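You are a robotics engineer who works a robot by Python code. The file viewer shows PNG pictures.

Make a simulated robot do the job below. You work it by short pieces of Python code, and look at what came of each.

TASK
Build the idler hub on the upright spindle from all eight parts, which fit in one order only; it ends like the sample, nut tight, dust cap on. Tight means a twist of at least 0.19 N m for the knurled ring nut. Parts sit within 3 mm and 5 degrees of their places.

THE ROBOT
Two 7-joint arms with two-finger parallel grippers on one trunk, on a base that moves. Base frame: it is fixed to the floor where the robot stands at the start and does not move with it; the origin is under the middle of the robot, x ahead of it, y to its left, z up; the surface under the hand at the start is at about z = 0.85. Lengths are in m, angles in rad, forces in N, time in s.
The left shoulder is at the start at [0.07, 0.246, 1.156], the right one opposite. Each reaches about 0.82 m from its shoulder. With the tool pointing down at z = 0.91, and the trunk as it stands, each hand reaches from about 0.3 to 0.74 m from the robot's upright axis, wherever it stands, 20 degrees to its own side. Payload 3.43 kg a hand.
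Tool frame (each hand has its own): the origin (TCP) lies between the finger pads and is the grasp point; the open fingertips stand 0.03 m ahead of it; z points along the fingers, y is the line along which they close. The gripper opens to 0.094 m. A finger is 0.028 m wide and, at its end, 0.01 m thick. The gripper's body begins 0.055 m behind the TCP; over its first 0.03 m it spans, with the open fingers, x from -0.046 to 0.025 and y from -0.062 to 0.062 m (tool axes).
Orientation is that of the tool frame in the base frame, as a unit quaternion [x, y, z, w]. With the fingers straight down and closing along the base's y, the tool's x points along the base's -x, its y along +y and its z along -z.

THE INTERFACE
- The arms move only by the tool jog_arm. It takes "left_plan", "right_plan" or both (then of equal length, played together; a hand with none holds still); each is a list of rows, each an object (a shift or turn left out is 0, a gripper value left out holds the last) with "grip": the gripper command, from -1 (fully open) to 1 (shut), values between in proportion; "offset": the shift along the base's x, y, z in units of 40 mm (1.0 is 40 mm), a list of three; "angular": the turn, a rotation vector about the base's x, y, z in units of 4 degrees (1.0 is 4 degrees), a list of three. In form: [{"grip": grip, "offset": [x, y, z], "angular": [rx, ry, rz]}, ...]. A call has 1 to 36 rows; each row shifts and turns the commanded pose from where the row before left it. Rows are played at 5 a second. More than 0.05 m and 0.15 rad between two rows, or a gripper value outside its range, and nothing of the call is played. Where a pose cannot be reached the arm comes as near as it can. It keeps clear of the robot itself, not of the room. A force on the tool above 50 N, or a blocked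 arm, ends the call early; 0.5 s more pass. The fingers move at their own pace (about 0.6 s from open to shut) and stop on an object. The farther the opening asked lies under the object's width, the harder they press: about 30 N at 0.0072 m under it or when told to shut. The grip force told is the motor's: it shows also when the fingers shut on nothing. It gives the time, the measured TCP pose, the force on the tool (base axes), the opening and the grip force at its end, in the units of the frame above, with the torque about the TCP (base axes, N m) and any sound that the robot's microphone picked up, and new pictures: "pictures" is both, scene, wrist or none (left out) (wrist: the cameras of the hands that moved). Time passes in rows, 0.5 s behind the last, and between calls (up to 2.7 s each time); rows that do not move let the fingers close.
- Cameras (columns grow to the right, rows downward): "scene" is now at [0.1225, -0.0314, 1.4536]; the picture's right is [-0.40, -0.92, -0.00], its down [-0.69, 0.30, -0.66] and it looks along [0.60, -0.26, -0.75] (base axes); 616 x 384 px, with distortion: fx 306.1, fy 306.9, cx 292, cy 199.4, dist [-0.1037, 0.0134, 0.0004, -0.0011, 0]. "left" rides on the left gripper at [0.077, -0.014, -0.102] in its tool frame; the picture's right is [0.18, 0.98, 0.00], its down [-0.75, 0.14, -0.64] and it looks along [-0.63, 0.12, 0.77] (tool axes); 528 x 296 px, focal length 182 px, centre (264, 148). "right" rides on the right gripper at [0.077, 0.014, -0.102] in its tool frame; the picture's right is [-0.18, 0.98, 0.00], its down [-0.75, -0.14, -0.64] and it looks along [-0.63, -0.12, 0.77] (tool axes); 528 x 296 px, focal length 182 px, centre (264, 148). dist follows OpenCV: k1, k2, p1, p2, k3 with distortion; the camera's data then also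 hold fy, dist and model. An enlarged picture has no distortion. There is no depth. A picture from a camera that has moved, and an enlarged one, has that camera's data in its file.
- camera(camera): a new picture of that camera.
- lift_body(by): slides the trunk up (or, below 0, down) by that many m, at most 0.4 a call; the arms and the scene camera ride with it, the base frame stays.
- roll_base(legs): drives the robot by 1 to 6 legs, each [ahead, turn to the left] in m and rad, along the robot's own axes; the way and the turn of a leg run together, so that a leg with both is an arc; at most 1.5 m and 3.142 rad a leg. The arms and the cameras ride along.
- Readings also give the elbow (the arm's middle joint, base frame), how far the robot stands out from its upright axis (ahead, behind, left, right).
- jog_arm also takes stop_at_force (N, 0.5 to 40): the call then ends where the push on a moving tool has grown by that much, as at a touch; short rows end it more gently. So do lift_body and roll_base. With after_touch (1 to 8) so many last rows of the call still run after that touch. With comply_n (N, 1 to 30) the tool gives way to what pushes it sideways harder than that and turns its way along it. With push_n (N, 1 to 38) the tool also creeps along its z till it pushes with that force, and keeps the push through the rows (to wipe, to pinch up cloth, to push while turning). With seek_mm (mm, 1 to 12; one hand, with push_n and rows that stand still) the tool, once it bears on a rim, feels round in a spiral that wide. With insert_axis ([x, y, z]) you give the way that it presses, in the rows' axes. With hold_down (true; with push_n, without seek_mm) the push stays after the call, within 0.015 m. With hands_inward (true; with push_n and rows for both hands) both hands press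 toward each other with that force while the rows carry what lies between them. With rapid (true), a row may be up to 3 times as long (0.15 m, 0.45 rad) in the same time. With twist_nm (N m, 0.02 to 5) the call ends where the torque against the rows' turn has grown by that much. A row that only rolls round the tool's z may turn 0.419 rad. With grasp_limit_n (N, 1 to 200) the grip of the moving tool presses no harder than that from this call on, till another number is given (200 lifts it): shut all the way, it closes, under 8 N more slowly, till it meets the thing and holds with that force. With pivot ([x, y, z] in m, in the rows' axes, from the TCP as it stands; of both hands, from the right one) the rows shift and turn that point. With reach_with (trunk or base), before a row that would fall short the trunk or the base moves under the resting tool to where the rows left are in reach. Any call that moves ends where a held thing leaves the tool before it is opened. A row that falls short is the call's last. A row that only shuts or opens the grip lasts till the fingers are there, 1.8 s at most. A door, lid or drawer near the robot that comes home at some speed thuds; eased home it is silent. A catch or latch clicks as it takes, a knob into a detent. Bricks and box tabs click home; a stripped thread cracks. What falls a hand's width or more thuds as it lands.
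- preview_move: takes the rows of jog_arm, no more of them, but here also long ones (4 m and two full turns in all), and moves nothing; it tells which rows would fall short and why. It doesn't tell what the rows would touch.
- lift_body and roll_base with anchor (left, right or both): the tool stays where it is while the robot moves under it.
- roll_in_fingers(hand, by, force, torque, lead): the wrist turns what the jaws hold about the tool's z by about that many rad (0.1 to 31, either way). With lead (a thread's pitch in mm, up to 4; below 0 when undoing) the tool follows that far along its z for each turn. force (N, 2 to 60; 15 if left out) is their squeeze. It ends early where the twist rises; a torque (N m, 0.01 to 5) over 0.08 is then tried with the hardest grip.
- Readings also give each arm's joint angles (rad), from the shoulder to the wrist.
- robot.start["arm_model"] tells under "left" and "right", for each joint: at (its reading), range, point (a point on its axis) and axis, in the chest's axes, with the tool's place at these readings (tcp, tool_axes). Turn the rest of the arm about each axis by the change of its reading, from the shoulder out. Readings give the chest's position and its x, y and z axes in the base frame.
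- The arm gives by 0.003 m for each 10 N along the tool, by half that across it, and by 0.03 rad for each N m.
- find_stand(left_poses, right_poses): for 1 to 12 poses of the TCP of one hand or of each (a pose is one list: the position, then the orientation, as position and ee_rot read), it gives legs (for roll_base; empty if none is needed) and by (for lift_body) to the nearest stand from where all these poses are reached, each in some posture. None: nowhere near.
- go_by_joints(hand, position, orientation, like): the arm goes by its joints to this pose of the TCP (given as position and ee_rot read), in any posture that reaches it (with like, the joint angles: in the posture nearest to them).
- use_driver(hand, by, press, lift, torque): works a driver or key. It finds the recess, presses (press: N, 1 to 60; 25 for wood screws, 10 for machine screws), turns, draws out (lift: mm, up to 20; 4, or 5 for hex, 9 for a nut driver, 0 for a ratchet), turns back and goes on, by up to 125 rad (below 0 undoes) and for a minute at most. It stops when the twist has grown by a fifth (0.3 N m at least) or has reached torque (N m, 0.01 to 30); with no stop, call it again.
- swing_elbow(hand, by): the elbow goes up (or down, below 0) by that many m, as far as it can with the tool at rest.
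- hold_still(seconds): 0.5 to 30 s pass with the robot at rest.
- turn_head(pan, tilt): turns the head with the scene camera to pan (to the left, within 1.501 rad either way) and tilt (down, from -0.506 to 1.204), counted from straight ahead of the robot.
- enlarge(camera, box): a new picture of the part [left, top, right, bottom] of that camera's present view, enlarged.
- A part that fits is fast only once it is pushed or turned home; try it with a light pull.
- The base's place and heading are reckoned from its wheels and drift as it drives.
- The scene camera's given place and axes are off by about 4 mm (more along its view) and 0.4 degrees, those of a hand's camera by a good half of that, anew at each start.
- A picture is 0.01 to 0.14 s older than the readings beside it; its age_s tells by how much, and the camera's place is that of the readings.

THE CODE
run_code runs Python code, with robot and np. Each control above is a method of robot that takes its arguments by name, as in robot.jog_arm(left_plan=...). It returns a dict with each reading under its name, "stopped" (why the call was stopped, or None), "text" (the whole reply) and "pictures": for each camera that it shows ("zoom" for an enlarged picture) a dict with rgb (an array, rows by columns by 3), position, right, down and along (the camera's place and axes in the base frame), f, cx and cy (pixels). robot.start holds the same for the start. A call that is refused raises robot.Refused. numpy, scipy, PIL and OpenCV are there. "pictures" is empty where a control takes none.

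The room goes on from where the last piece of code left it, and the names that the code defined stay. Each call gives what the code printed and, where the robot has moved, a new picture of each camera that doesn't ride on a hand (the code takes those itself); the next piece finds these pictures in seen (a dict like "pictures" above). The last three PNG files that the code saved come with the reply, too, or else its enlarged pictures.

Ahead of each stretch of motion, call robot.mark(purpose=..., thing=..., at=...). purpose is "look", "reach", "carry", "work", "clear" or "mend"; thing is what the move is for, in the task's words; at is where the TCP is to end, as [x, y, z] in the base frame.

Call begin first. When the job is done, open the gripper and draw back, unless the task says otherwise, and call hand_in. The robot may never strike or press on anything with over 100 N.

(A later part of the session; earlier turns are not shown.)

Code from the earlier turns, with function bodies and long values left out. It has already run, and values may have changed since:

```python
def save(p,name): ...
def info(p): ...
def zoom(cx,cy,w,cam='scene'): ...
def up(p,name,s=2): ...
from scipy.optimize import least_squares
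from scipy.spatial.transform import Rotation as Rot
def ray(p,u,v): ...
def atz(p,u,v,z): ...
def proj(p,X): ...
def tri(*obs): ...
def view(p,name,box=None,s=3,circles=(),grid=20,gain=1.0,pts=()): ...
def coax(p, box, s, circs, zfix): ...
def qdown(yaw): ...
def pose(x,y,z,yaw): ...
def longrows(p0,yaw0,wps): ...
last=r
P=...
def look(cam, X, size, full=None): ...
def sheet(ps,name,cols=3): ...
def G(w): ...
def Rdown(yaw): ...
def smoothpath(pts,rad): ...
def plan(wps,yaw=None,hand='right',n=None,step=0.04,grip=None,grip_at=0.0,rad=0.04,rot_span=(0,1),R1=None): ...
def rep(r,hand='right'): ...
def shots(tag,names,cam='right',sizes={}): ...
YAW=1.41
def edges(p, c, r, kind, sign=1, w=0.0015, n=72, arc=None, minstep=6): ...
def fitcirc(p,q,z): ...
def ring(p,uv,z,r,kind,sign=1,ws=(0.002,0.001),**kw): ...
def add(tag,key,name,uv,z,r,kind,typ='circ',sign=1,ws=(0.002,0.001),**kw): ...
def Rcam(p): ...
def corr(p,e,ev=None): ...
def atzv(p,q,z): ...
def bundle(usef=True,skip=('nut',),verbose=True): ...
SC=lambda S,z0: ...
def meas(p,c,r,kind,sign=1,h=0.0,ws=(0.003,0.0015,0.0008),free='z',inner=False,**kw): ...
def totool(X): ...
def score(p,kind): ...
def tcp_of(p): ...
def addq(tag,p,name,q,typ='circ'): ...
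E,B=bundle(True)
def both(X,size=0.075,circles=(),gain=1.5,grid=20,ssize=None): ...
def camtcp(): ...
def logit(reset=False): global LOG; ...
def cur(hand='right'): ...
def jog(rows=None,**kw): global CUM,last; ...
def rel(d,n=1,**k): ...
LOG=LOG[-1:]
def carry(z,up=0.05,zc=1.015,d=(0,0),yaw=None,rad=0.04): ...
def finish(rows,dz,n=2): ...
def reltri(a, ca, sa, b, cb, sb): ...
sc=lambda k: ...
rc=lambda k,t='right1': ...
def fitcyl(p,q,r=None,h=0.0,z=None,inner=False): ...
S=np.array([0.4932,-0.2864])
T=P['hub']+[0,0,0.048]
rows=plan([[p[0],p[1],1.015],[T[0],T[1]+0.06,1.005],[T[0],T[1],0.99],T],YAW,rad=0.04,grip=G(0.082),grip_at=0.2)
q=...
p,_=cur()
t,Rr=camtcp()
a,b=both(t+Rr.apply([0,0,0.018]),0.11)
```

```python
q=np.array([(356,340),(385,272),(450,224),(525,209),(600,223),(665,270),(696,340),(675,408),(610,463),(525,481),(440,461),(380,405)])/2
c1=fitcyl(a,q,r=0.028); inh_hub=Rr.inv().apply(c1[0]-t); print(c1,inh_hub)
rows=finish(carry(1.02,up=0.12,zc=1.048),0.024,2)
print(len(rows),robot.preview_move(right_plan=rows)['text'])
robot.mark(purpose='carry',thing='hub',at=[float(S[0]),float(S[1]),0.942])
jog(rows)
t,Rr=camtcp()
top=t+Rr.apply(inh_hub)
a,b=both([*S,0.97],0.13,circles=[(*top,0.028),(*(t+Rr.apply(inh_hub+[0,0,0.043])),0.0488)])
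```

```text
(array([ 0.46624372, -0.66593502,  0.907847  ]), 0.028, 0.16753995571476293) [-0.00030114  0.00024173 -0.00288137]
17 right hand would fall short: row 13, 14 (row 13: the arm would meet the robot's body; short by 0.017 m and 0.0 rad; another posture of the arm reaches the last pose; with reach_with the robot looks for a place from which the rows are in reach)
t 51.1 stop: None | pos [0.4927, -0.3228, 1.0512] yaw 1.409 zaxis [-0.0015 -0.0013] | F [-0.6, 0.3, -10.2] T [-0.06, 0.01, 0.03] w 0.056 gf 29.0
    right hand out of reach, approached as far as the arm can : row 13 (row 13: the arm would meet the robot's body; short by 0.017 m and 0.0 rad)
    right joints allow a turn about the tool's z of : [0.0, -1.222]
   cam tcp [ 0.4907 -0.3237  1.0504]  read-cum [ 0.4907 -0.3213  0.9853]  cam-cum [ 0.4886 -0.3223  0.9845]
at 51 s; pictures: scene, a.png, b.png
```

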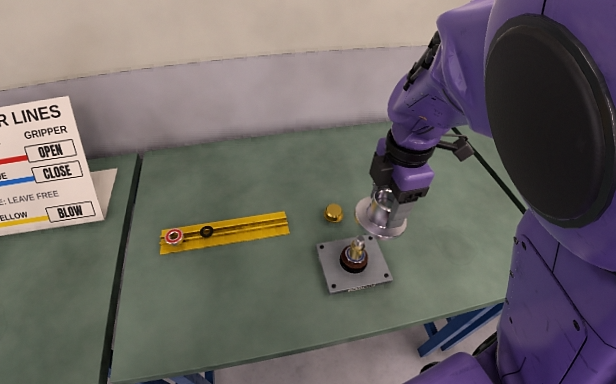

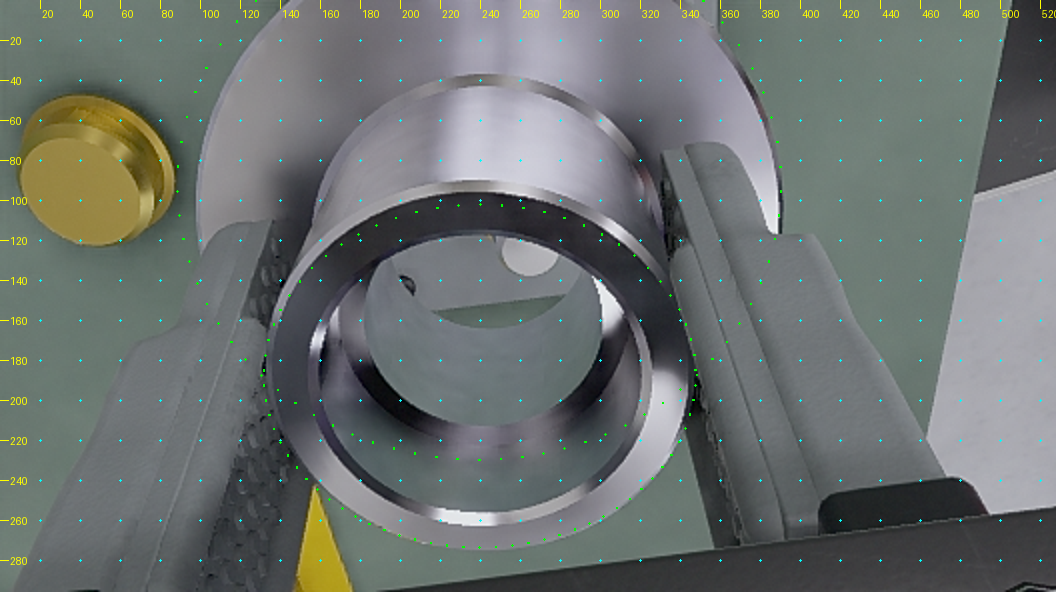

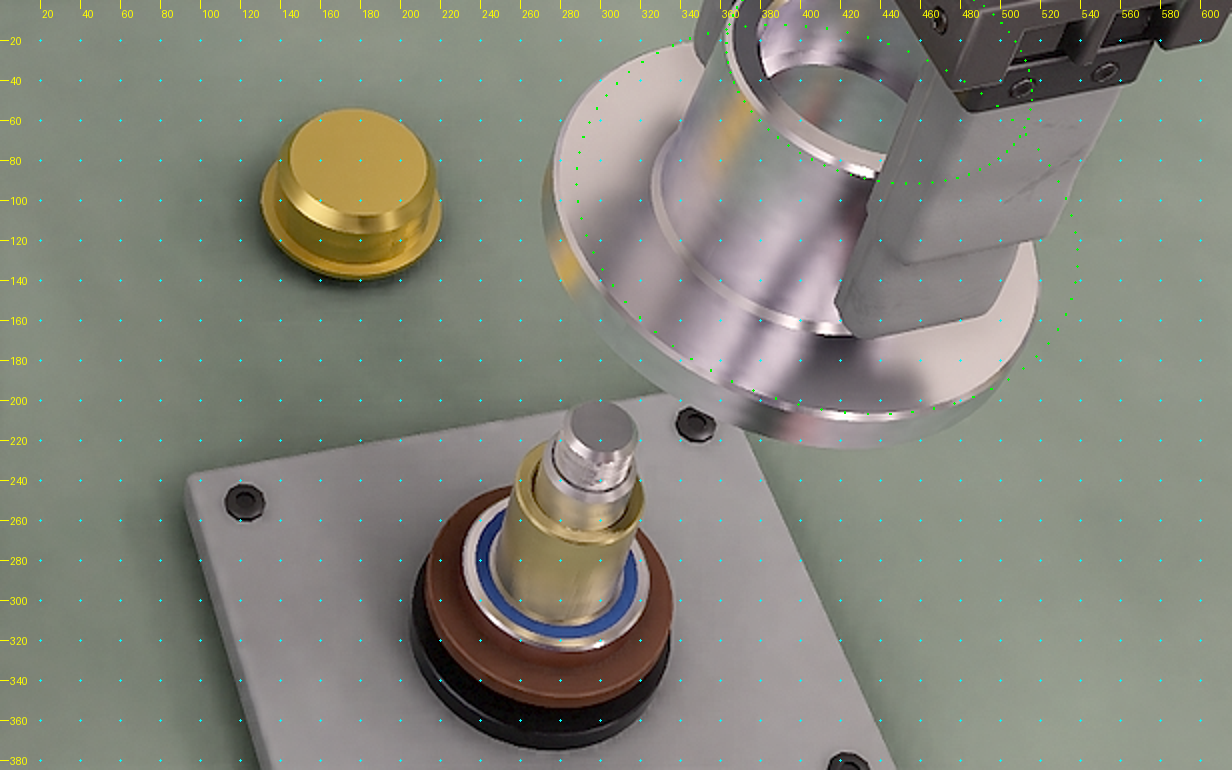

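```python
LOG=LOG[-1:]
print(last['text'])
a,b=both(t+Rr.apply([0,0,0.028]),0.125,ssize=0.13)
```

```text
t: 51.1
left_position: [0.5602, 0.3295, 1.1501]
left_ee_rot: [0.435, 0.9, -0.001, -0.002]
left_ft_force: [0.2, 0.3, -0.2]
left_torque: [0.03, 0.0, 0.03]
left_width: 0.094
left_finger_force: 0.0
left_joint angles: [2.864, 0.977, 0.532, 1.847, -0.342, -1.936, 0.253]
left_elbow: [0.2581, 0.4786, 1.3157]
right_position: [0.4927, -0.3228, 1.0512]
right_ee_rot: [-0.648, 0.762, 0.0, -0.001]
right_ft_force: [-0.6, 0.3, -10.2]
right_torque: [-0.06, 0.01, 0.03]
right_width: 0.056
right_finger_force: 29.0
right_joint angles: [2.957, -0.36, -0.394, 2.243, 0.801, -1.082, -1.796]
right_elbow: [0.2601, -0.1559, 1.4191]
right hand out of reach, approached as far as the arm can: row 13 (row 13: the arm would meet the robot's body; short by 0.017 m and 0.0 rad)
right joints allow a turn about the tool's z of: [0.0, -1.222]
trunk travel left (down, up): [-0.737, 0.103]
robot x, y, heading: [0.1164, -0.0024, -0.003]
stands out: [0.503, 0.272, 0.557, 0.423]
chest position: [0.1157, -0.0005, 1.1573]
chest axes: [[1.0, -0.0022, -0.0009], [0.0022, 1.0, 0.0003], [0.0009, -0.0003, 1.0]]
head pan, tilt: [-0.407, 0.853]
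at 51 s; pictures: a.png, b.png
```

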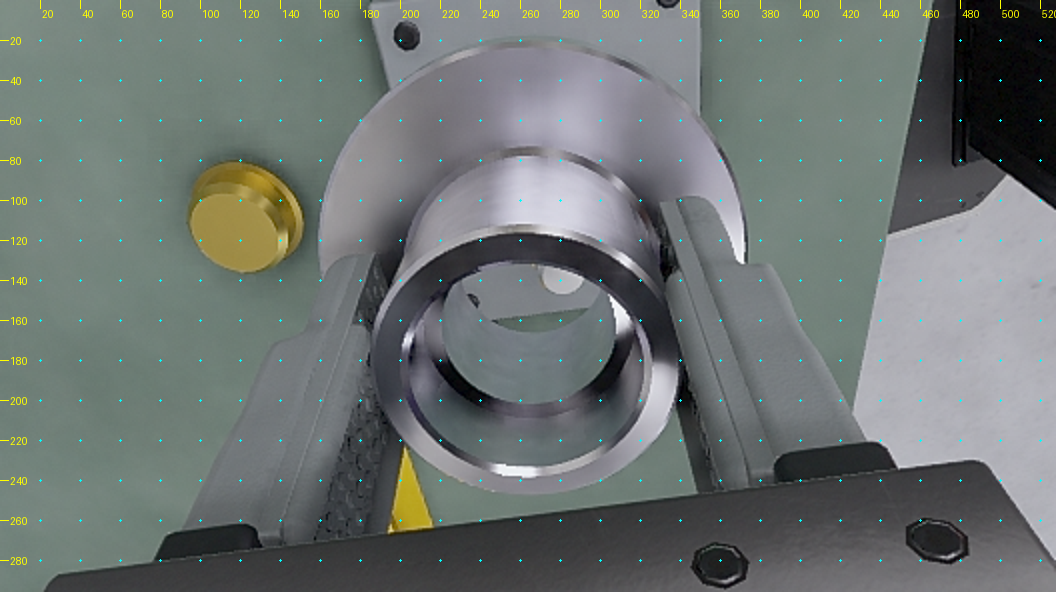

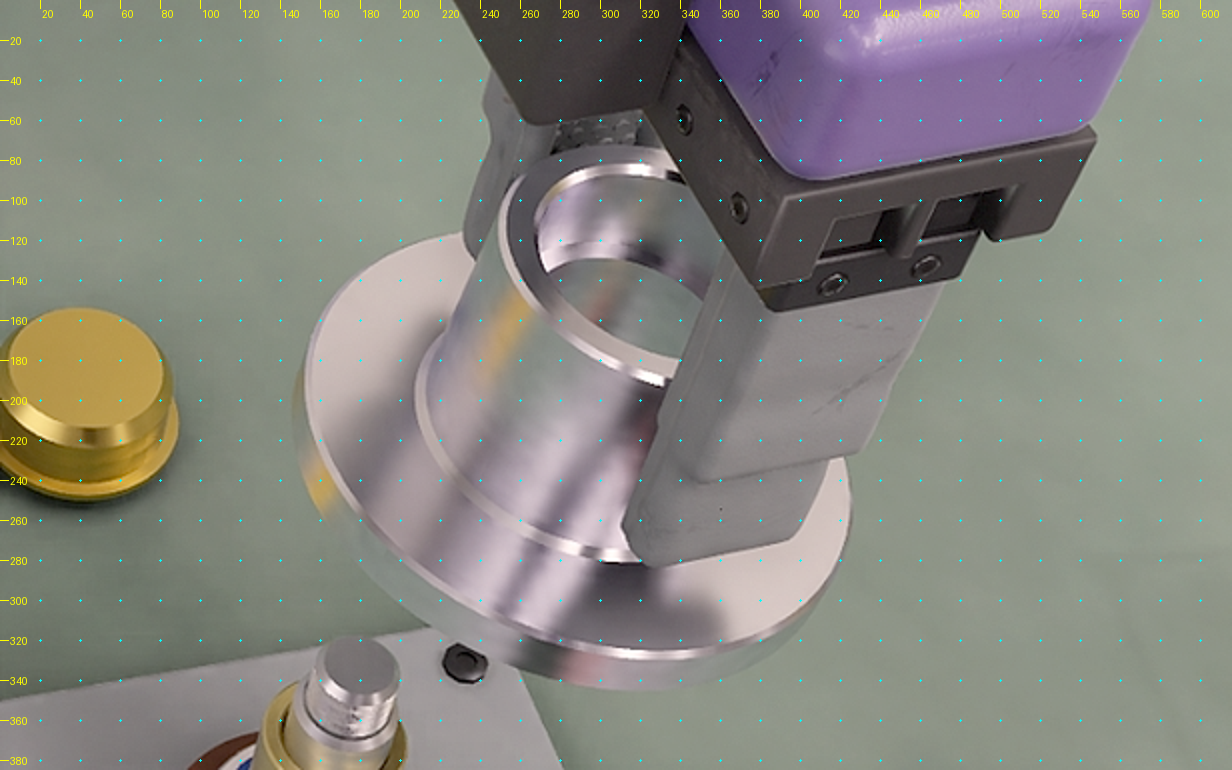

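```python
def rays(p,q):
    return p['along'][None]+np.outer((q[:,0]-p['cx'])/p['f'],p['right'])+np.outer((q[:,1]-p['cy'])/p['f'],p['down'])
def fitbody(views,dims,c0,sig_r=0.0004,sig_h=0.001):
    # views: list of (pic,{name:pts}); dims name->(r,depth below the first); later views get a free shift
    names=list(dims)
    def res(x):
        n=np.array([x[3],x[4],1.]); n/=np.linalg.norm(n); out=[]
        for vi,(p,d) in enumerate(views):
            sh=x[5:8]*(vi>0)
            for nm,q in d.items():
                i=names.index(nm); r=dims[nm][0]+x[8+2*i]; h=dims[nm][1]+x[9+2*i]*(i>0)
                c=x[:3]+sh-n*h; D=rays(p,np.array(q,float)/2); s=((c-p['position'])@n)/(D@n); X=p['position']+D*s[:,None]
                out.append((np.linalg.norm(X-c,axis=1)-r)/0.0002)
        out+=[x[5:8]/0.0015,x[8::2]/sig_r,x[9::2]/sig_h]
        return np.concatenate(out)
    s=least_squares(res,np.r_[c0,np.zeros(5+2*len(names))],x_scale=0.001,loss='soft_l1'); x=s.x
    sd=np.sqrt(np.diag(np.linalg.inv(s.jac.T@s.jac)))
    print('top',np.round(x[:3],4),'tilt',np.round(x[3:5],4),'+-',np.round(sd[:5],4),'shift',np.round(x[5:8]*1000,1),'cost',round(s.cost,1))
    print({n:(round((dims[n][0]+x[8+2*i])*2000,1),round((dims[n][1]+x[9+2*i])*1000,1)) for i,n in enumerate(names)})
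    n=np.array([x[3],x[4],1.]); return x[:3],n/np.linalg.norm(n)
HD={'top':(0.028,0),'fl':(0.049,0.043),'base':(0.0298,0.042),'ledge':(0.017,0.017)}
va={'top':[(371,345),(395,285),(455,240),(527,224),(600,240),(655,283),(682,345),(665,420),(610,474),(527,495),(450,476),(392,420)],
'fl':[(318,240),(340,155),(410,75),(530,40),(640,70),(715,140),(748,240)],
'base':[(420,215),(460,166),(530,146),(600,165),(645,205)],
'ledge':[(440,325),(465,380),(528,404),(590,380),(617,320)]}
vb={'top':[(498,225),(520,175),(560,153),(610,144),(520,285),(580,345),(660,385)],
'fl':[(304,375),(325,305),(380,255),(455,232),(335,480),(420,575),(530,638),(660,660),(770,630),(830,580),(852,505)],
'base':[(414,395),(440,465),(510,528),(600,561),(432,345)],
'ledge':[(550,271),(600,258),(660,270),(700,295)]}
fitbody([(a,va)],HD,top); fitbody([(b,vb)],HD,top)
ct,nh=fitbody([(a,va),(b,vb)],HD,top)
print('in tool',Rr.inv().apply(ct-t),Rr.inv().apply(nh))
```

```text
top [ 0.49   -0.3248  1.0523] tilt [-0.0105 -0.1219] +- [0.0003 0.0007 0.0009 0.0048 0.01  ] shift [ 0. -0.  0.] cost 16.2
{'top': (np.float64(55.4), np.float64(-0.0)), 'fl': (np.float64(97.8), np.float64(43.6)), 'base': (np.float64(59.4), np.float64(42.2)), 'ledge': (np.float64(35.1), np.float64(17.5))}
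top [ 0.4903 -0.3226  1.0527] tilt [-0.0164 -0.1269] +- [0.0018 0.0021 0.0028 0.0037 0.0064] shift [ 0.  0. -0.] cost 17.2
{'top': (np.float64(56.0), np.float64(0.0)), 'fl': (np.float64(97.8), np.float64(44.0)), 'base': (np.float64(58.7), np.float64(43.1)), 'ledge': (np.float64(34.1), np.float64(16.6))}
top [ 0.49   -0.3246  1.052 ] tilt [-0.0141 -0.1201] +- [0.0001 0.0003 0.0004 0.0026 0.0028] shift [ 1.1  1.4 -0.1] cost 37.2
{'top': (np.float64(55.6), np.float64(0.0)), 'fl': (np.float64(98.0), np.float64(44.2)), 'base': (np.float64(59.1), np.float64(43.2)), 'ledge': (np.float64(34.9), np.float64(17.2))}
in tool [ 0.0009641   0.00052651 -0.00164968] [ 0.11963593 -0.0028971  -0.9928136 ]
at 51 s; pictures: none, as the robot has not moved
```

```python
ct_t=Rr.inv().apply(ct-t); ct_t[1]=0; nh_t=Rr.inv().apply(nh); nh_t[1]=0; nh_t/=np.linalg.norm(nh_t)
def level_R(n_t):
    R0=Rdown(YAW); n=R0.apply(n_t); ax=np.cross(n,[0,0,1]); return Rot.from_rotvec(ax/np.linalg.norm(ax)*np.arcsin(np.linalg.norm(ax)))*R0
R1=level_R(nh_t); off=R1.apply(ct_t); print(off)
tx=S-off[:2]
p,_=cur()
for dz in [0,0.05,0.09]:
    rows=(rel([0,0,-dz],4) if dz else [])+plan([[*tx,1.035],[*tx,0.94]],R1=R1,step=0.012,rad=0.015,rot_span=(0,0.3))
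    print(dz,len(rows),robot.preview_move(right_plan=rows)['text'])
```

```text
[-0.00012165 -0.00075001  0.00175318]
0 13 right hand would fall short: row 2, 3, 4 (row 2: the arm would meet the robot's body; short by 0.009 m and 0.035 rad; another posture of the arm reaches the last pose; with reach_with the robot looks for a place from which the rows are in reach)
0.05 17 every row is in reach
0.09 17 every row is in reach
at 51 s; pictures: scene
```

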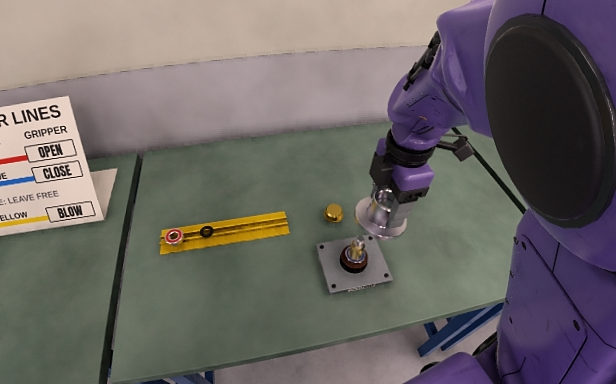

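```python
for zc in [1.028,1.022]:
    rows=plan([[p[0],p[1]+0.004,zc+0.003],[*tx,zc],[*tx,0.96]],R1=R1,step=0.012,rad=0.012,rot_span=(0.1,0.5))
    print(zc,len(rows),robot.preview_move(right_plan=rows)['text'])
for dz in [0,0.05,0.07]:
    w=[(p[0],p[1],p[2]-dz-0.03,YAW),(*S,0.95-dz,YAW),(*S,1.0-dz,YAW),(0.702,0.0624,0.96-dz,YAW),(0.702,0.0624,0.895-dz,YAW),(*S,1.01-dz,YAW),(0.5885,-0.4895,0.885-dz,YAW),(*S,1.01-dz,YAW)]
    print(dz,robot.preview_move(right_plan=longrows(p,YAW,w))['text'])
```

```text
1.028 12 right hand would fall short: row 4, 5, 6 (row 4: the arm would meet the robot's body; short by 0.007 m and 0.017 rad; another posture of the arm reaches the last pose; with reach_with the robot looks for a place from which the rows are in reach)
1.022 12 right hand would fall short: row 6 (row 6: the arm would meet the robot's body; short by 0.011 m and 0.035 rad; another posture of the arm reaches the last pose; with reach_with the robot looks for a place from which the rows are in reach)
0 every row is in reach
0.05 every row is in reach
0.07 every row is in reach
at 51 s; pictures: scene
```

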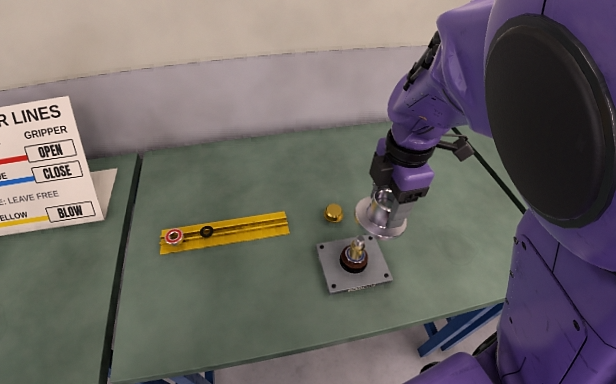

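```python
robot.mark(purpose='mend',thing='hub',at=[float(v) for v in p])
last=robot.lift_body(by=0.07,anchor='right'); rep(last); logit(True)
print(last['right_joint angles'],last['right_elbow'],last['chest position'])
def hubcheck(size=0.125):
    global t,Rr,a,b
    t,Rr=camtcp(); c=t+Rr.apply(ct_t+[0,0.0005,0]); n=Rr.apply(nh_t); u=np.cross(n,[1,0,0]); u/=np.linalg.norm(u); v=np.cross(n,u)
    X=t+Rr.apply([0,0,0.028])
    a=corr(look('right',X,size),E['right']); b=corr(look('scene',X,0.13),E['scene'])
    pts=[c-n*h+r*(np.cos(k)*u+np.sin(k)*v) for r,h in[(0.0278,0),(0.049,0.0442)] for k in np.linspace(0,2*np.pi,12,endpoint=False)]
    view(a,'a.png',None,2,gain=1.5,pts=pts); view(b,'b.png',None,2,gain=1.5,pts=pts)
hubcheck()
```

```text
t 52.8 stop: None | pos [0.4928, -0.3226, 1.0499] yaw 1.408 zaxis [-0.0013  0.0015] | F [-0.1, -0.3, -9.8] T [-0.03, 0.0, -0.01] w 0.056 gf 29.0
   cam tcp [ 0.4912 -0.3234  1.0498]  read-cum [ 0.4908 -0.3211  0.984 ]  cam-cum [ 0.4892 -0.3219  0.9839]
[2.787, -0.283, -0.356, 2.283, 0.819, -0.813, -1.943] [0.3077, -0.1738, 1.4817] [0.1173, -0.0015, 1.2267]
at 53 s; pictures: scene, a.png, b.png
```

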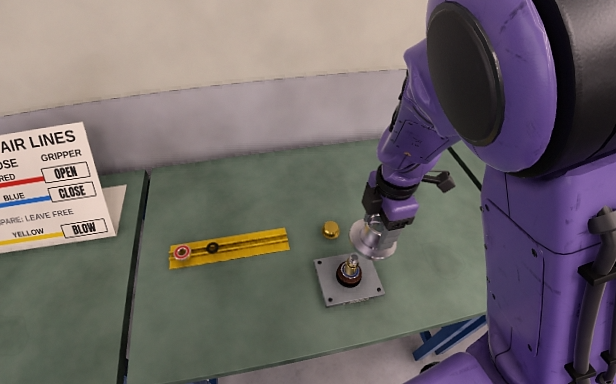

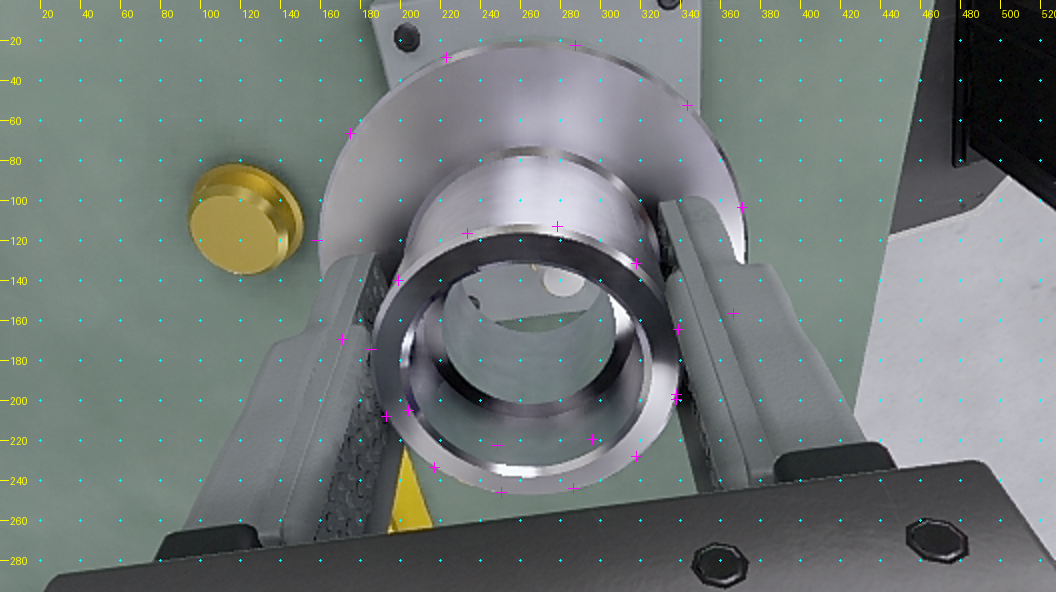

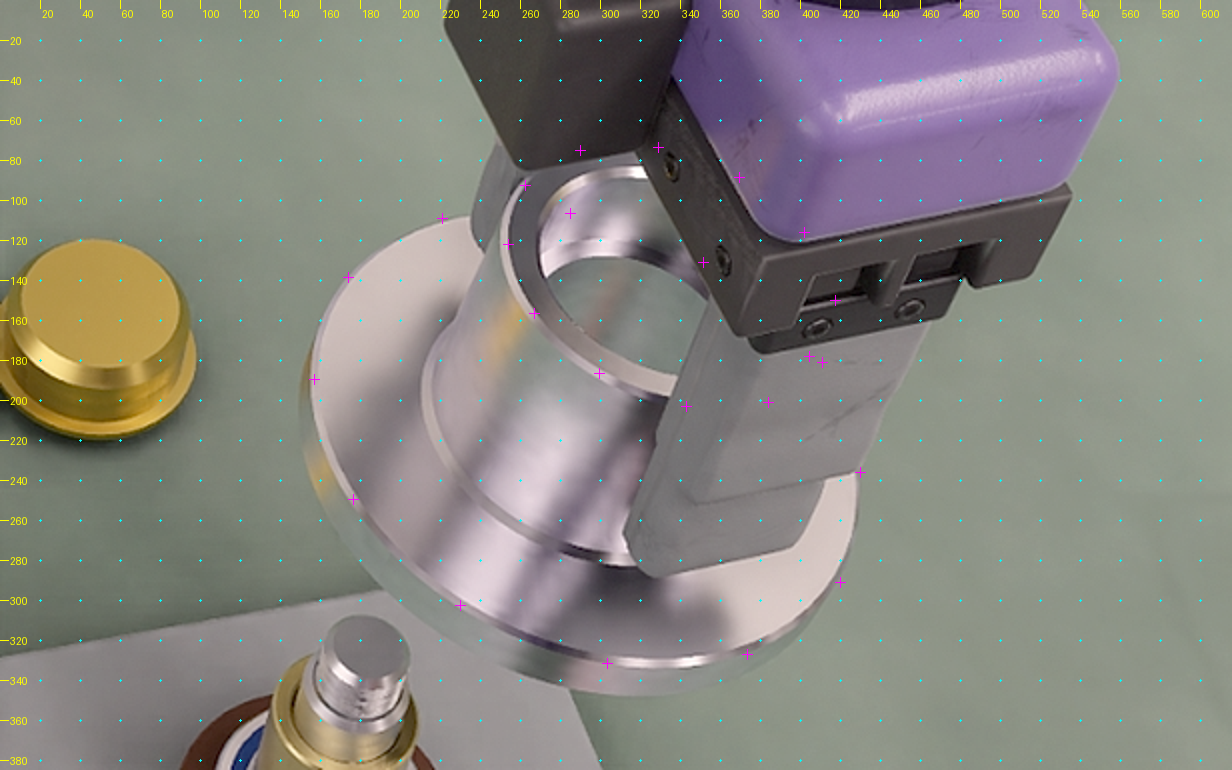

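```python
def safejog(rows,**kw):
    tx_=robot.preview_move(right_plan=rows)['text']
    if 'every row' not in tx_: print('NOT MOVED',tx_); return None
    return jog(rows,**kw)
robot.mark(purpose='carry',thing='hub',at=[float(tx[0]),float(tx[1]),0.943])
safejog(plan([[*tx,1.035],[*tx,0.988]],R1=R1,step=0.014,rad=0.015,rot_span=(0,0.45)))
print(last['right_joint angles'],last['right_elbow'])
hubcheck()
```

```text
t 56.4 stop: None | pos [0.4943, -0.2855, 0.9881] yaw 1.407 zaxis [-0.0173 -0.1246] | F [0.3, -0.1, -10.2] T [0.0, 0.01, 0.0] w 0.056 gf 28.8
    right joints allow a turn about the tool's z of : [1.047, -2.967]
   cam tcp [ 0.493  -0.2869  0.9897]  read-cum [ 0.4911 -0.3213  0.9841]  cam-cum [ 0.4898 -0.3227  0.9857]
[2.681, -0.117, -0.086, 2.288, 0.166, -0.478, -1.354] [0.3436, -0.2164, 1.4727]
at 56 s; pictures: scene, a.png, b.png
```

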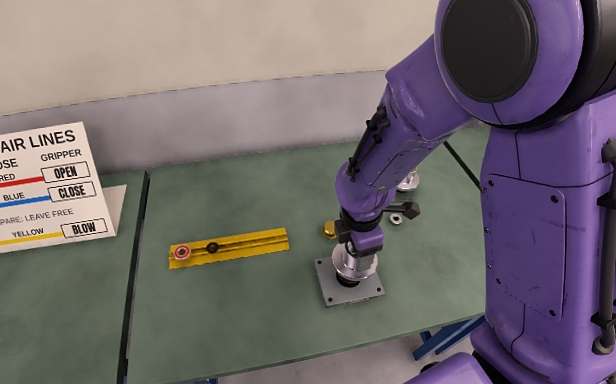

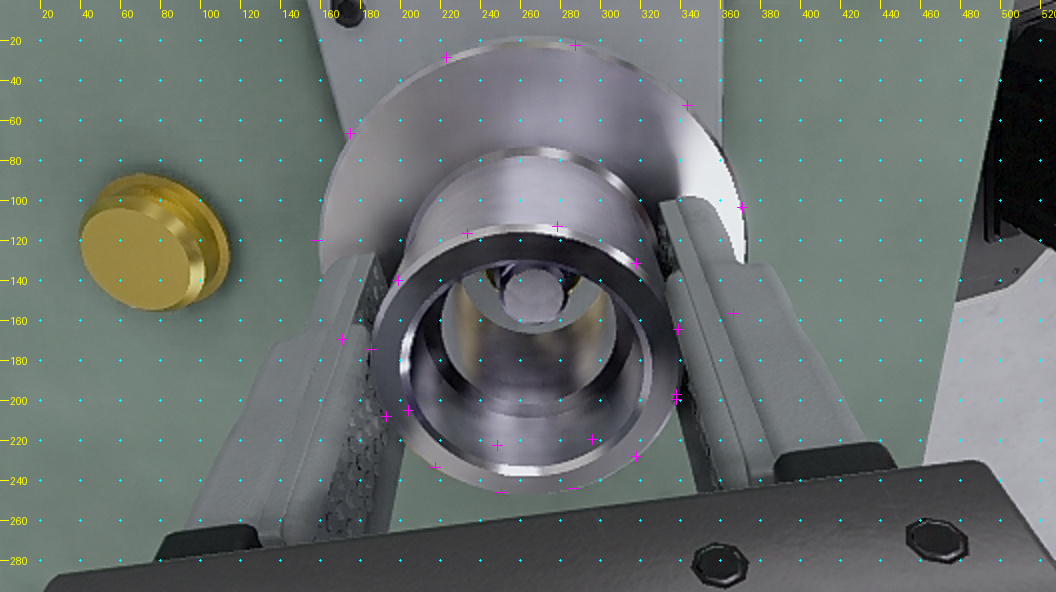

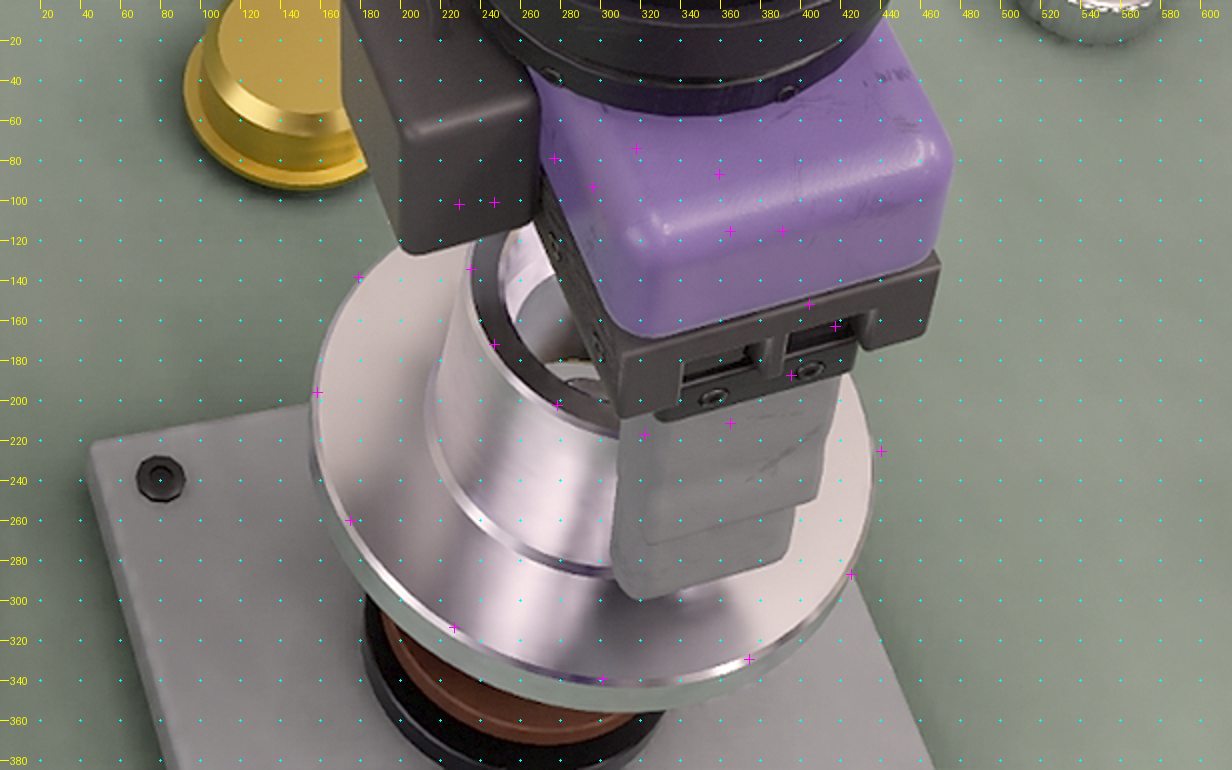

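```python
a2=corr(look('right',[*S,0.9535],0.045),E['right'])
vb={'top':[(465,270),(480,330),(530,392),(610,436)],
'fl':[(311,400),(330,325),(375,265),(335,500),(420,610),(530,672),(640,688),(750,662),(835,590),(874,470),(850,385)],
'base':[(425,420),(450,498),(520,555),(605,578)]}
ct,nh=fitbody([(a,va),(b,vb)],HD,t)
sp=meas(a2,[*S,0.9535],0.00656,'bright',ws=(0.002,0.001,0.0006),free='r'); print(sp)
view(a2,'a.png',None,2,gain=1.5,circles=[(*sp[0],sp[1])])
print('hub axis at bottom',ct-nh*0.053)
cb_,nb_=fitbody([(b,vb)],HD,t); print(cb_-nb_*0.053)
q=np.array([(362,635),(380,705),(440,760),(620,760),(660,720)])/2; print('col1 bottom',fitcyl(b,q,z=0.8645))
q=np.array([(382,620),(405,685),(470,735),(540,745),(600,732),(635,712)])/2; print('seal bottom',fitcyl(b,q,z=0.8805))
print('flange',fitcyl(b,np.array(vb['fl'])/2,z=ct[2]-0.0442-0.001))
```

```text
top [ 0.4921 -0.2884  0.9929] tilt [ 0.0023 -0.0055] +- [0.0002 0.0004 0.0007 0.0032 0.0039] shift [-0.1  2.  -2.7] cost 33.6
{'top': (np.float64(54.7), np.float64(0.0)), 'fl': (np.float64(97.1), np.float64(43.9)), 'base': (np.float64(58.9), np.float64(42.6)), 'ledge': (np.float64(34.8), np.float64(17.6))}
(array([ 0.49226396, -0.28562092,  0.9535    ]), np.float64(0.0066224699495993425), 0.029252386128606964)
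hub axis at bottom [ 0.49199469 -0.28813853  0.93991145]
top [ 0.4934 -0.2882  0.9873] tilt [ 0.0139 -0.025 ] +- [0.0021 0.0021 0.0048 0.0096 0.0084] shift [-0. -0.  0.] cost 13.5
{'top': (np.float64(56.3), np.float64(-0.0)), 'fl': (np.float64(97.8), np.float64(43.5)), 'base': (np.float64(59.1), np.float64(42.4)), 'ledge': (np.float64(34.0), np.float64(17.0))}
[ 0.49261996 -0.28686806  0.93430243]
col1 bottom (array([ 0.49305332, -0.28567529,  0.8645    ]), np.float64(0.029735613382954256), 0.02755379503907931)
seal bottom (array([ 0.49129266, -0.28182349,  0.8805    ]), np.float64(0.02614681264110756), 0.35214657126288534)
flange (array([ 0.49119599, -0.2852025 ,  0.9477105 ]), np.float64(0.04827431938000239), 0.10908155678212433)
at 56 s; pictures: a.png
```

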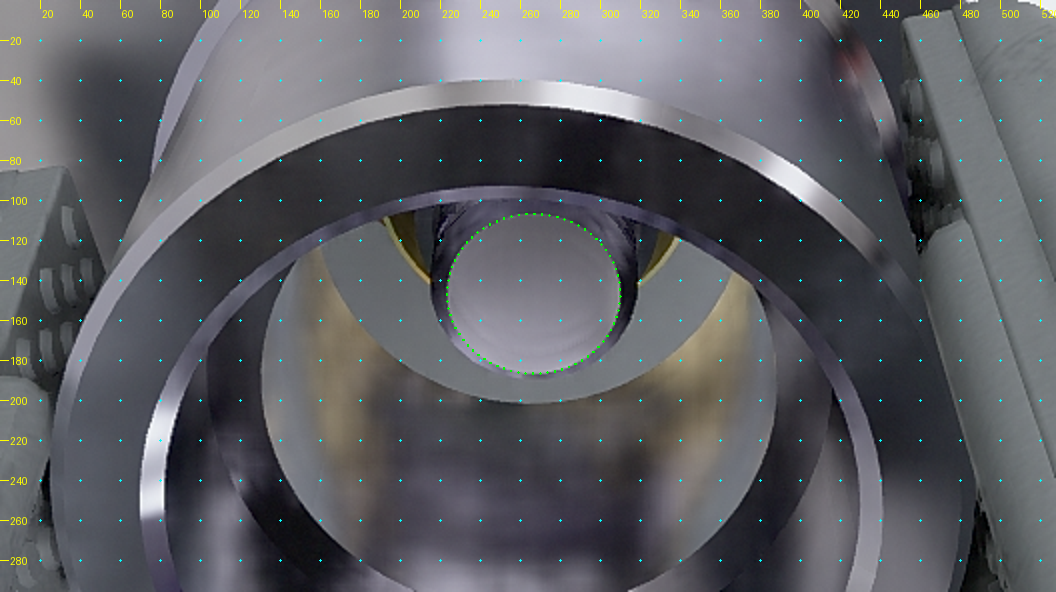

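```python
safejog(rel([0,0.0009,-0.009],2)+rel([0,0,-0.045],11),stop_at_force=12)
hubcheck()
a2=corr(look('right',[*S,0.945],0.06),E['right']); view(a2,'c.png',None,2,gain=1.5)
```

```text
t 59.7 stop: stopped in row 13 (right hand): the force on the tool changed by as much as was asked; the commanded pose now lies on the row's line, as far along as the tool got | pos [0.495, -0.2847, 0.943] yaw 1.408 zaxis [-0.0186 -0.1231] | F [0.4, 0.2, -9.1] T [0.0, -0.01, 0.0] w 0.056 gf 29.6
    right joints allow a turn about the tool's z of : [1.222, -2.967]
    stopped in row 13 (right hand) : the force on the tool changed by as much as was asked; the commanded pose now lies on the row's line, as far along as the tool got
   cam tcp [ 0.4931 -0.2863  0.944 ]  read-cum [ 0.4918 -0.3214  0.993 ]  cam-cum [ 0.4899 -0.323   0.9939]
at 60 s; pictures: scene, a.png, b.png, c.png
```

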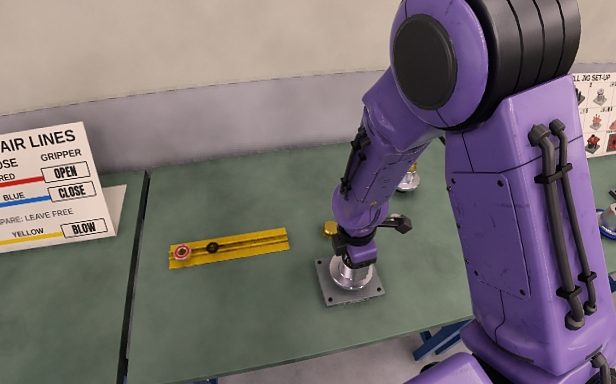

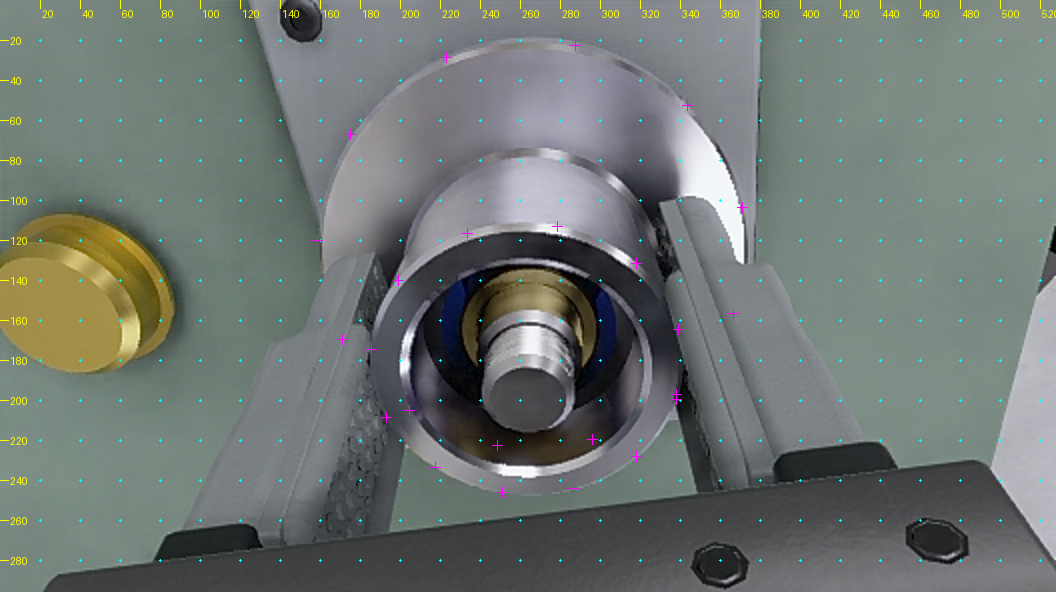

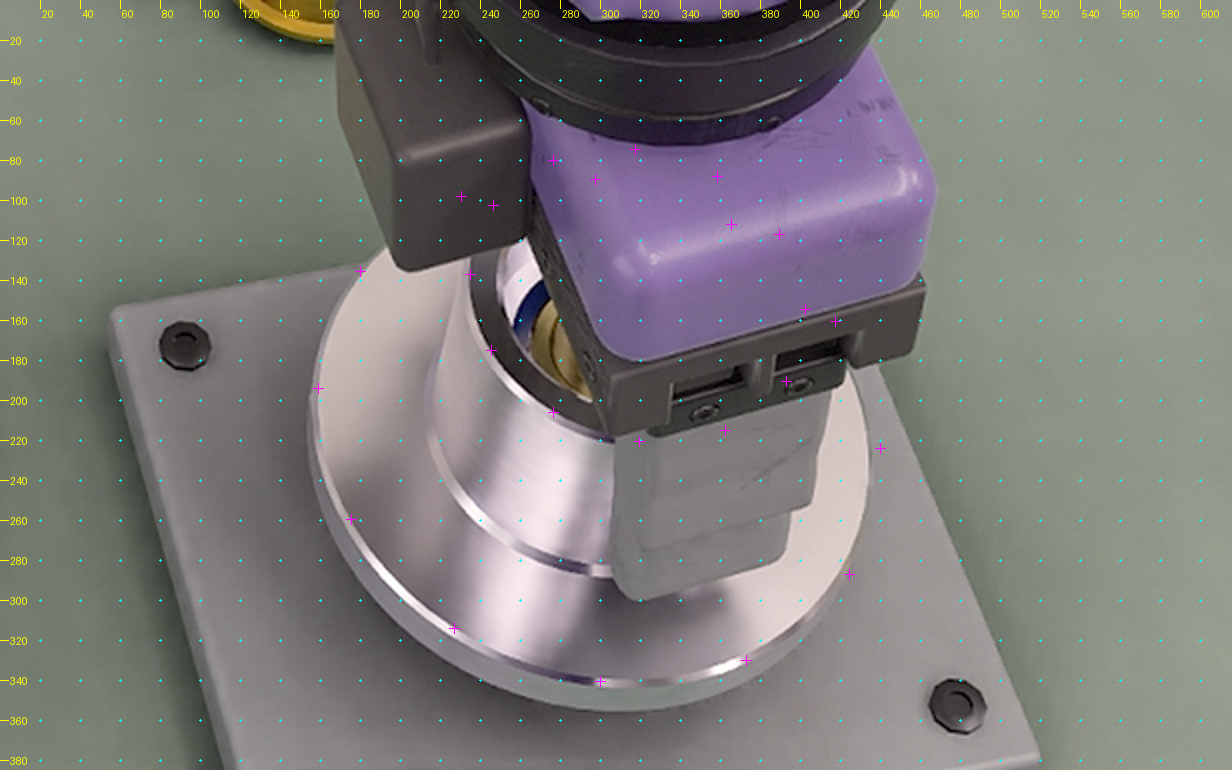

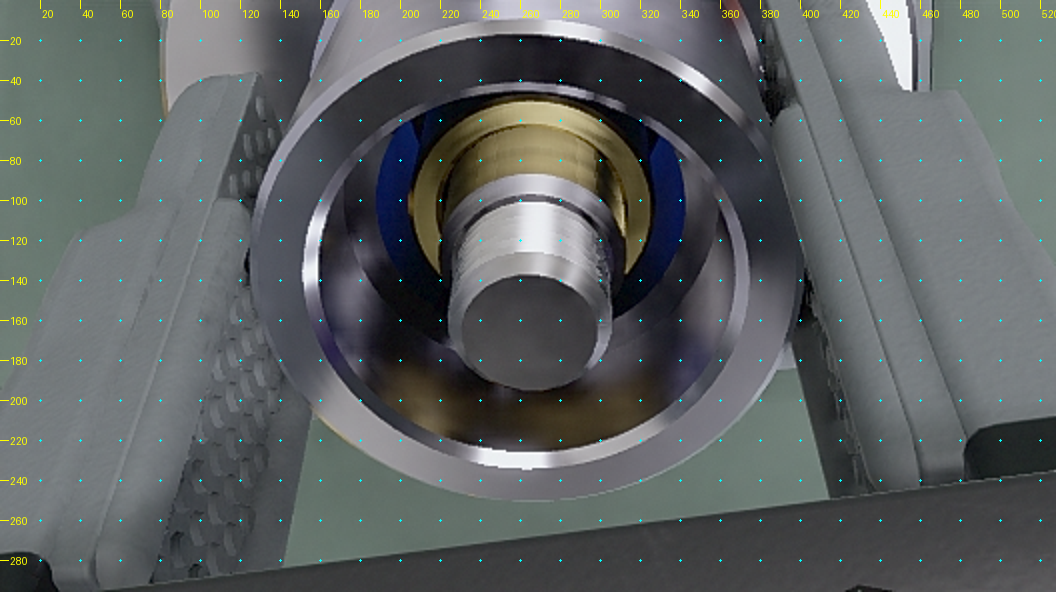

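```python
robot.mark(purpose='clear',thing='hub',at=[0.494,-0.2855,0.943])
jog(rel([0,0,-0.0025],1)+[{'grip':G(0.074)}]); LOG=LOG[-1:]
p,_=cur(); T=P['red']+[0,0,0.056]
robot.mark(purpose='reach',thing='outer bearing (red)',at=[float(T[0]),float(T[1]),0.9])
safejog(plan([[p[0],p[1],1.015],[T[0]-0.03,T[1]-0.05,0.985],[T[0],T[1],0.96],T],YAW,rad=0.035,rot_span=(0.15,0.7),grip=G(0.06),grip_at=0.4))
print(last['right_joint angles'],last['right_elbow'])
a,b=both(P['red'],0.07)
t,Rr=camtcp()
c,r,m=meas(a,P['red'],0.01825,'red'); print(c,m,'rel',c-t)
view(corr(look('scene',[0.493,-0.285,0.92],0.12),E['scene']),'c.png',None,2,gain=1.5,grid=20)
```

```text
t 60.6 stop: None | pos [0.4923, -0.2851, 0.94] yaw 1.408 zaxis [-0.017  -0.1218] | F [0.2, 0.4, -0.9] T [0.01, 0.0, 0.0] w 0.0745 gf 0.0
    right joints allow a turn about the tool's z of : [1.222, -2.967]
   cam tcp [ 0.4932 -0.2859  0.9403]  read-cum [ 0.4891 -0.3218  0.9925]  cam-cum [ 0.49   -0.3226  0.9927]
t 64.8 stop: None | pos [0.703, 0.0626, 0.932] yaw 1.411 zaxis [0. 0.] | F [-0.1, -0.5, 1.2] T [0.01, 0.0, 0.02] w 0.0602 gf 0.1
    right joints allow a turn about the tool's z of : [3.316, -2.793]
   cam tcp [0.7021 0.0613 0.932 ]  read-cum [ 0.4906 -0.3219  0.9936]  cam-cum [ 0.4897 -0.3232  0.9936]
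[1.693, -0.363, 0.592, 0.627, -0.216, -1.365, -0.323] [0.4494, -0.1286, 1.2368]
[0.70176551 0.06156324 0.87531725] 0.029337801858927638 rel [-0.00035823  0.00029441 -0.05669861]
at 65 s; pictures: scene, a.png, b.png, c.png
```

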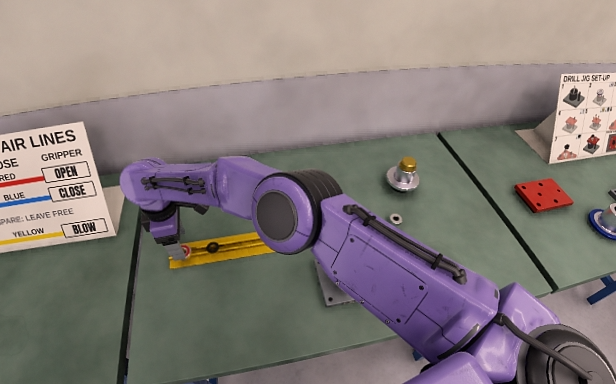

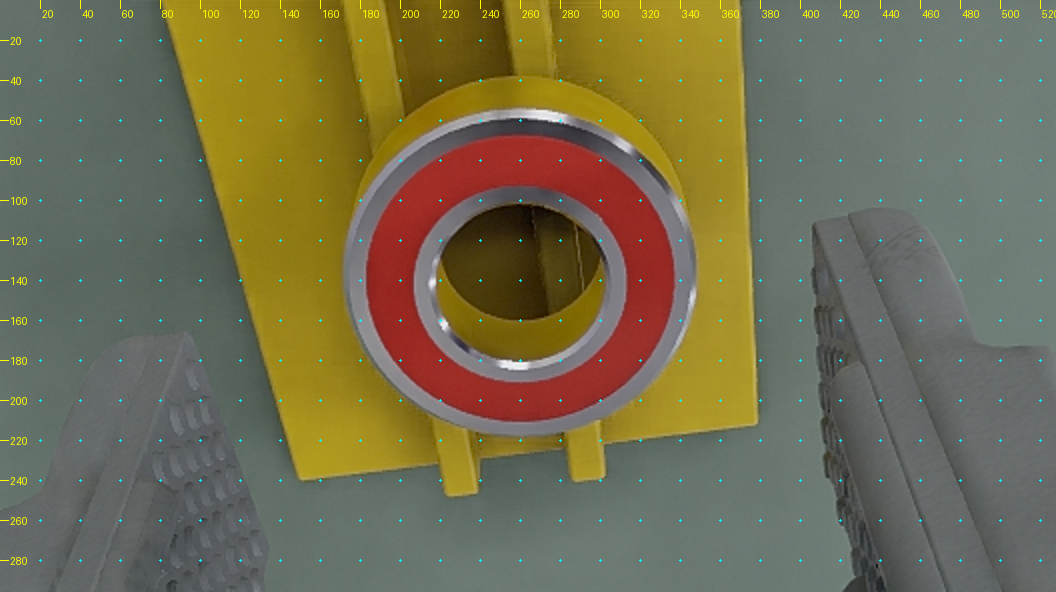

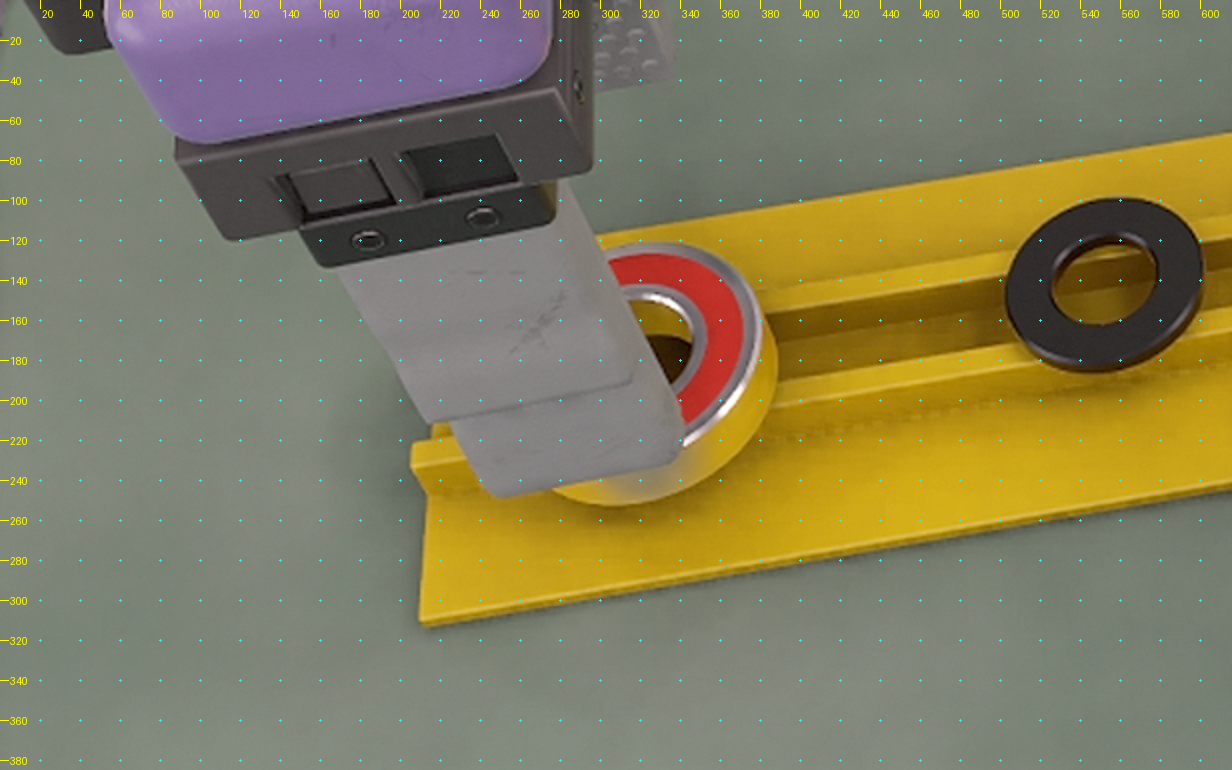

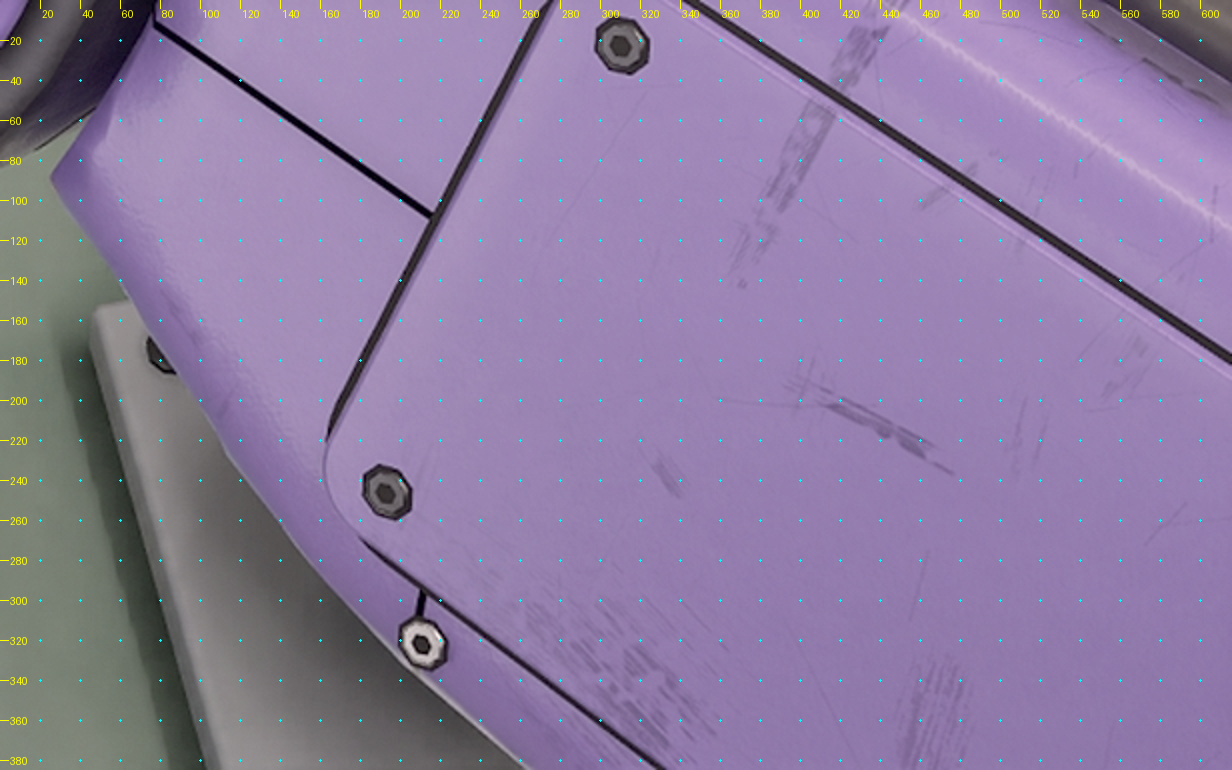

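```python
p,_=cur()
safejog(plan([p+[0.0001,0.0002,-0.0316]],None,step=0.02,grip=G(0.054))+[{},{'grip':1}],grasp_limit_n=25)
t,Rr=camtcp()
a,b=both(t+Rr.apply([0,0,0.027]),0.07)
c,r,m=meas(a,t+Rr.apply([0,0,0.025]),0.01825,'red'); inh=Rr.inv().apply(c-t); print(c,m,'in hand',inh)
l=look('left',[0.493,-0.286,0.92],0.16)
if l is not None: view(l,'c.png',None,2,gain=1.3,grid=0)
```

```text
t 66.4 stop: None | pos [0.7024, 0.0622, 0.8996] yaw 1.412 zaxis [-0.0015 -0.0013] | F [0.4, 1.3, 1.0] T [0.04, -0.01, -0.01] w 0.041 gf 22.5
    left_mean force : [0.1, -0.01, 0.21]
    right_mean force : [0.41, 0.19, 0.15]
    right joints allow a turn about the tool's z of : [3.316, -2.793]
   cam tcp [0.702  0.0617 0.8997]  read-cum [ 0.4899 -0.3225  0.9928]  cam-cum [ 0.4895 -0.323   0.9929]
[0.70148049 0.06193359 0.87484641] 0.02845887058678797 in hand [-0.00012002  0.00051034  0.02483159]
at 66 s; pictures: scene, a.png, b.png, c.png
```

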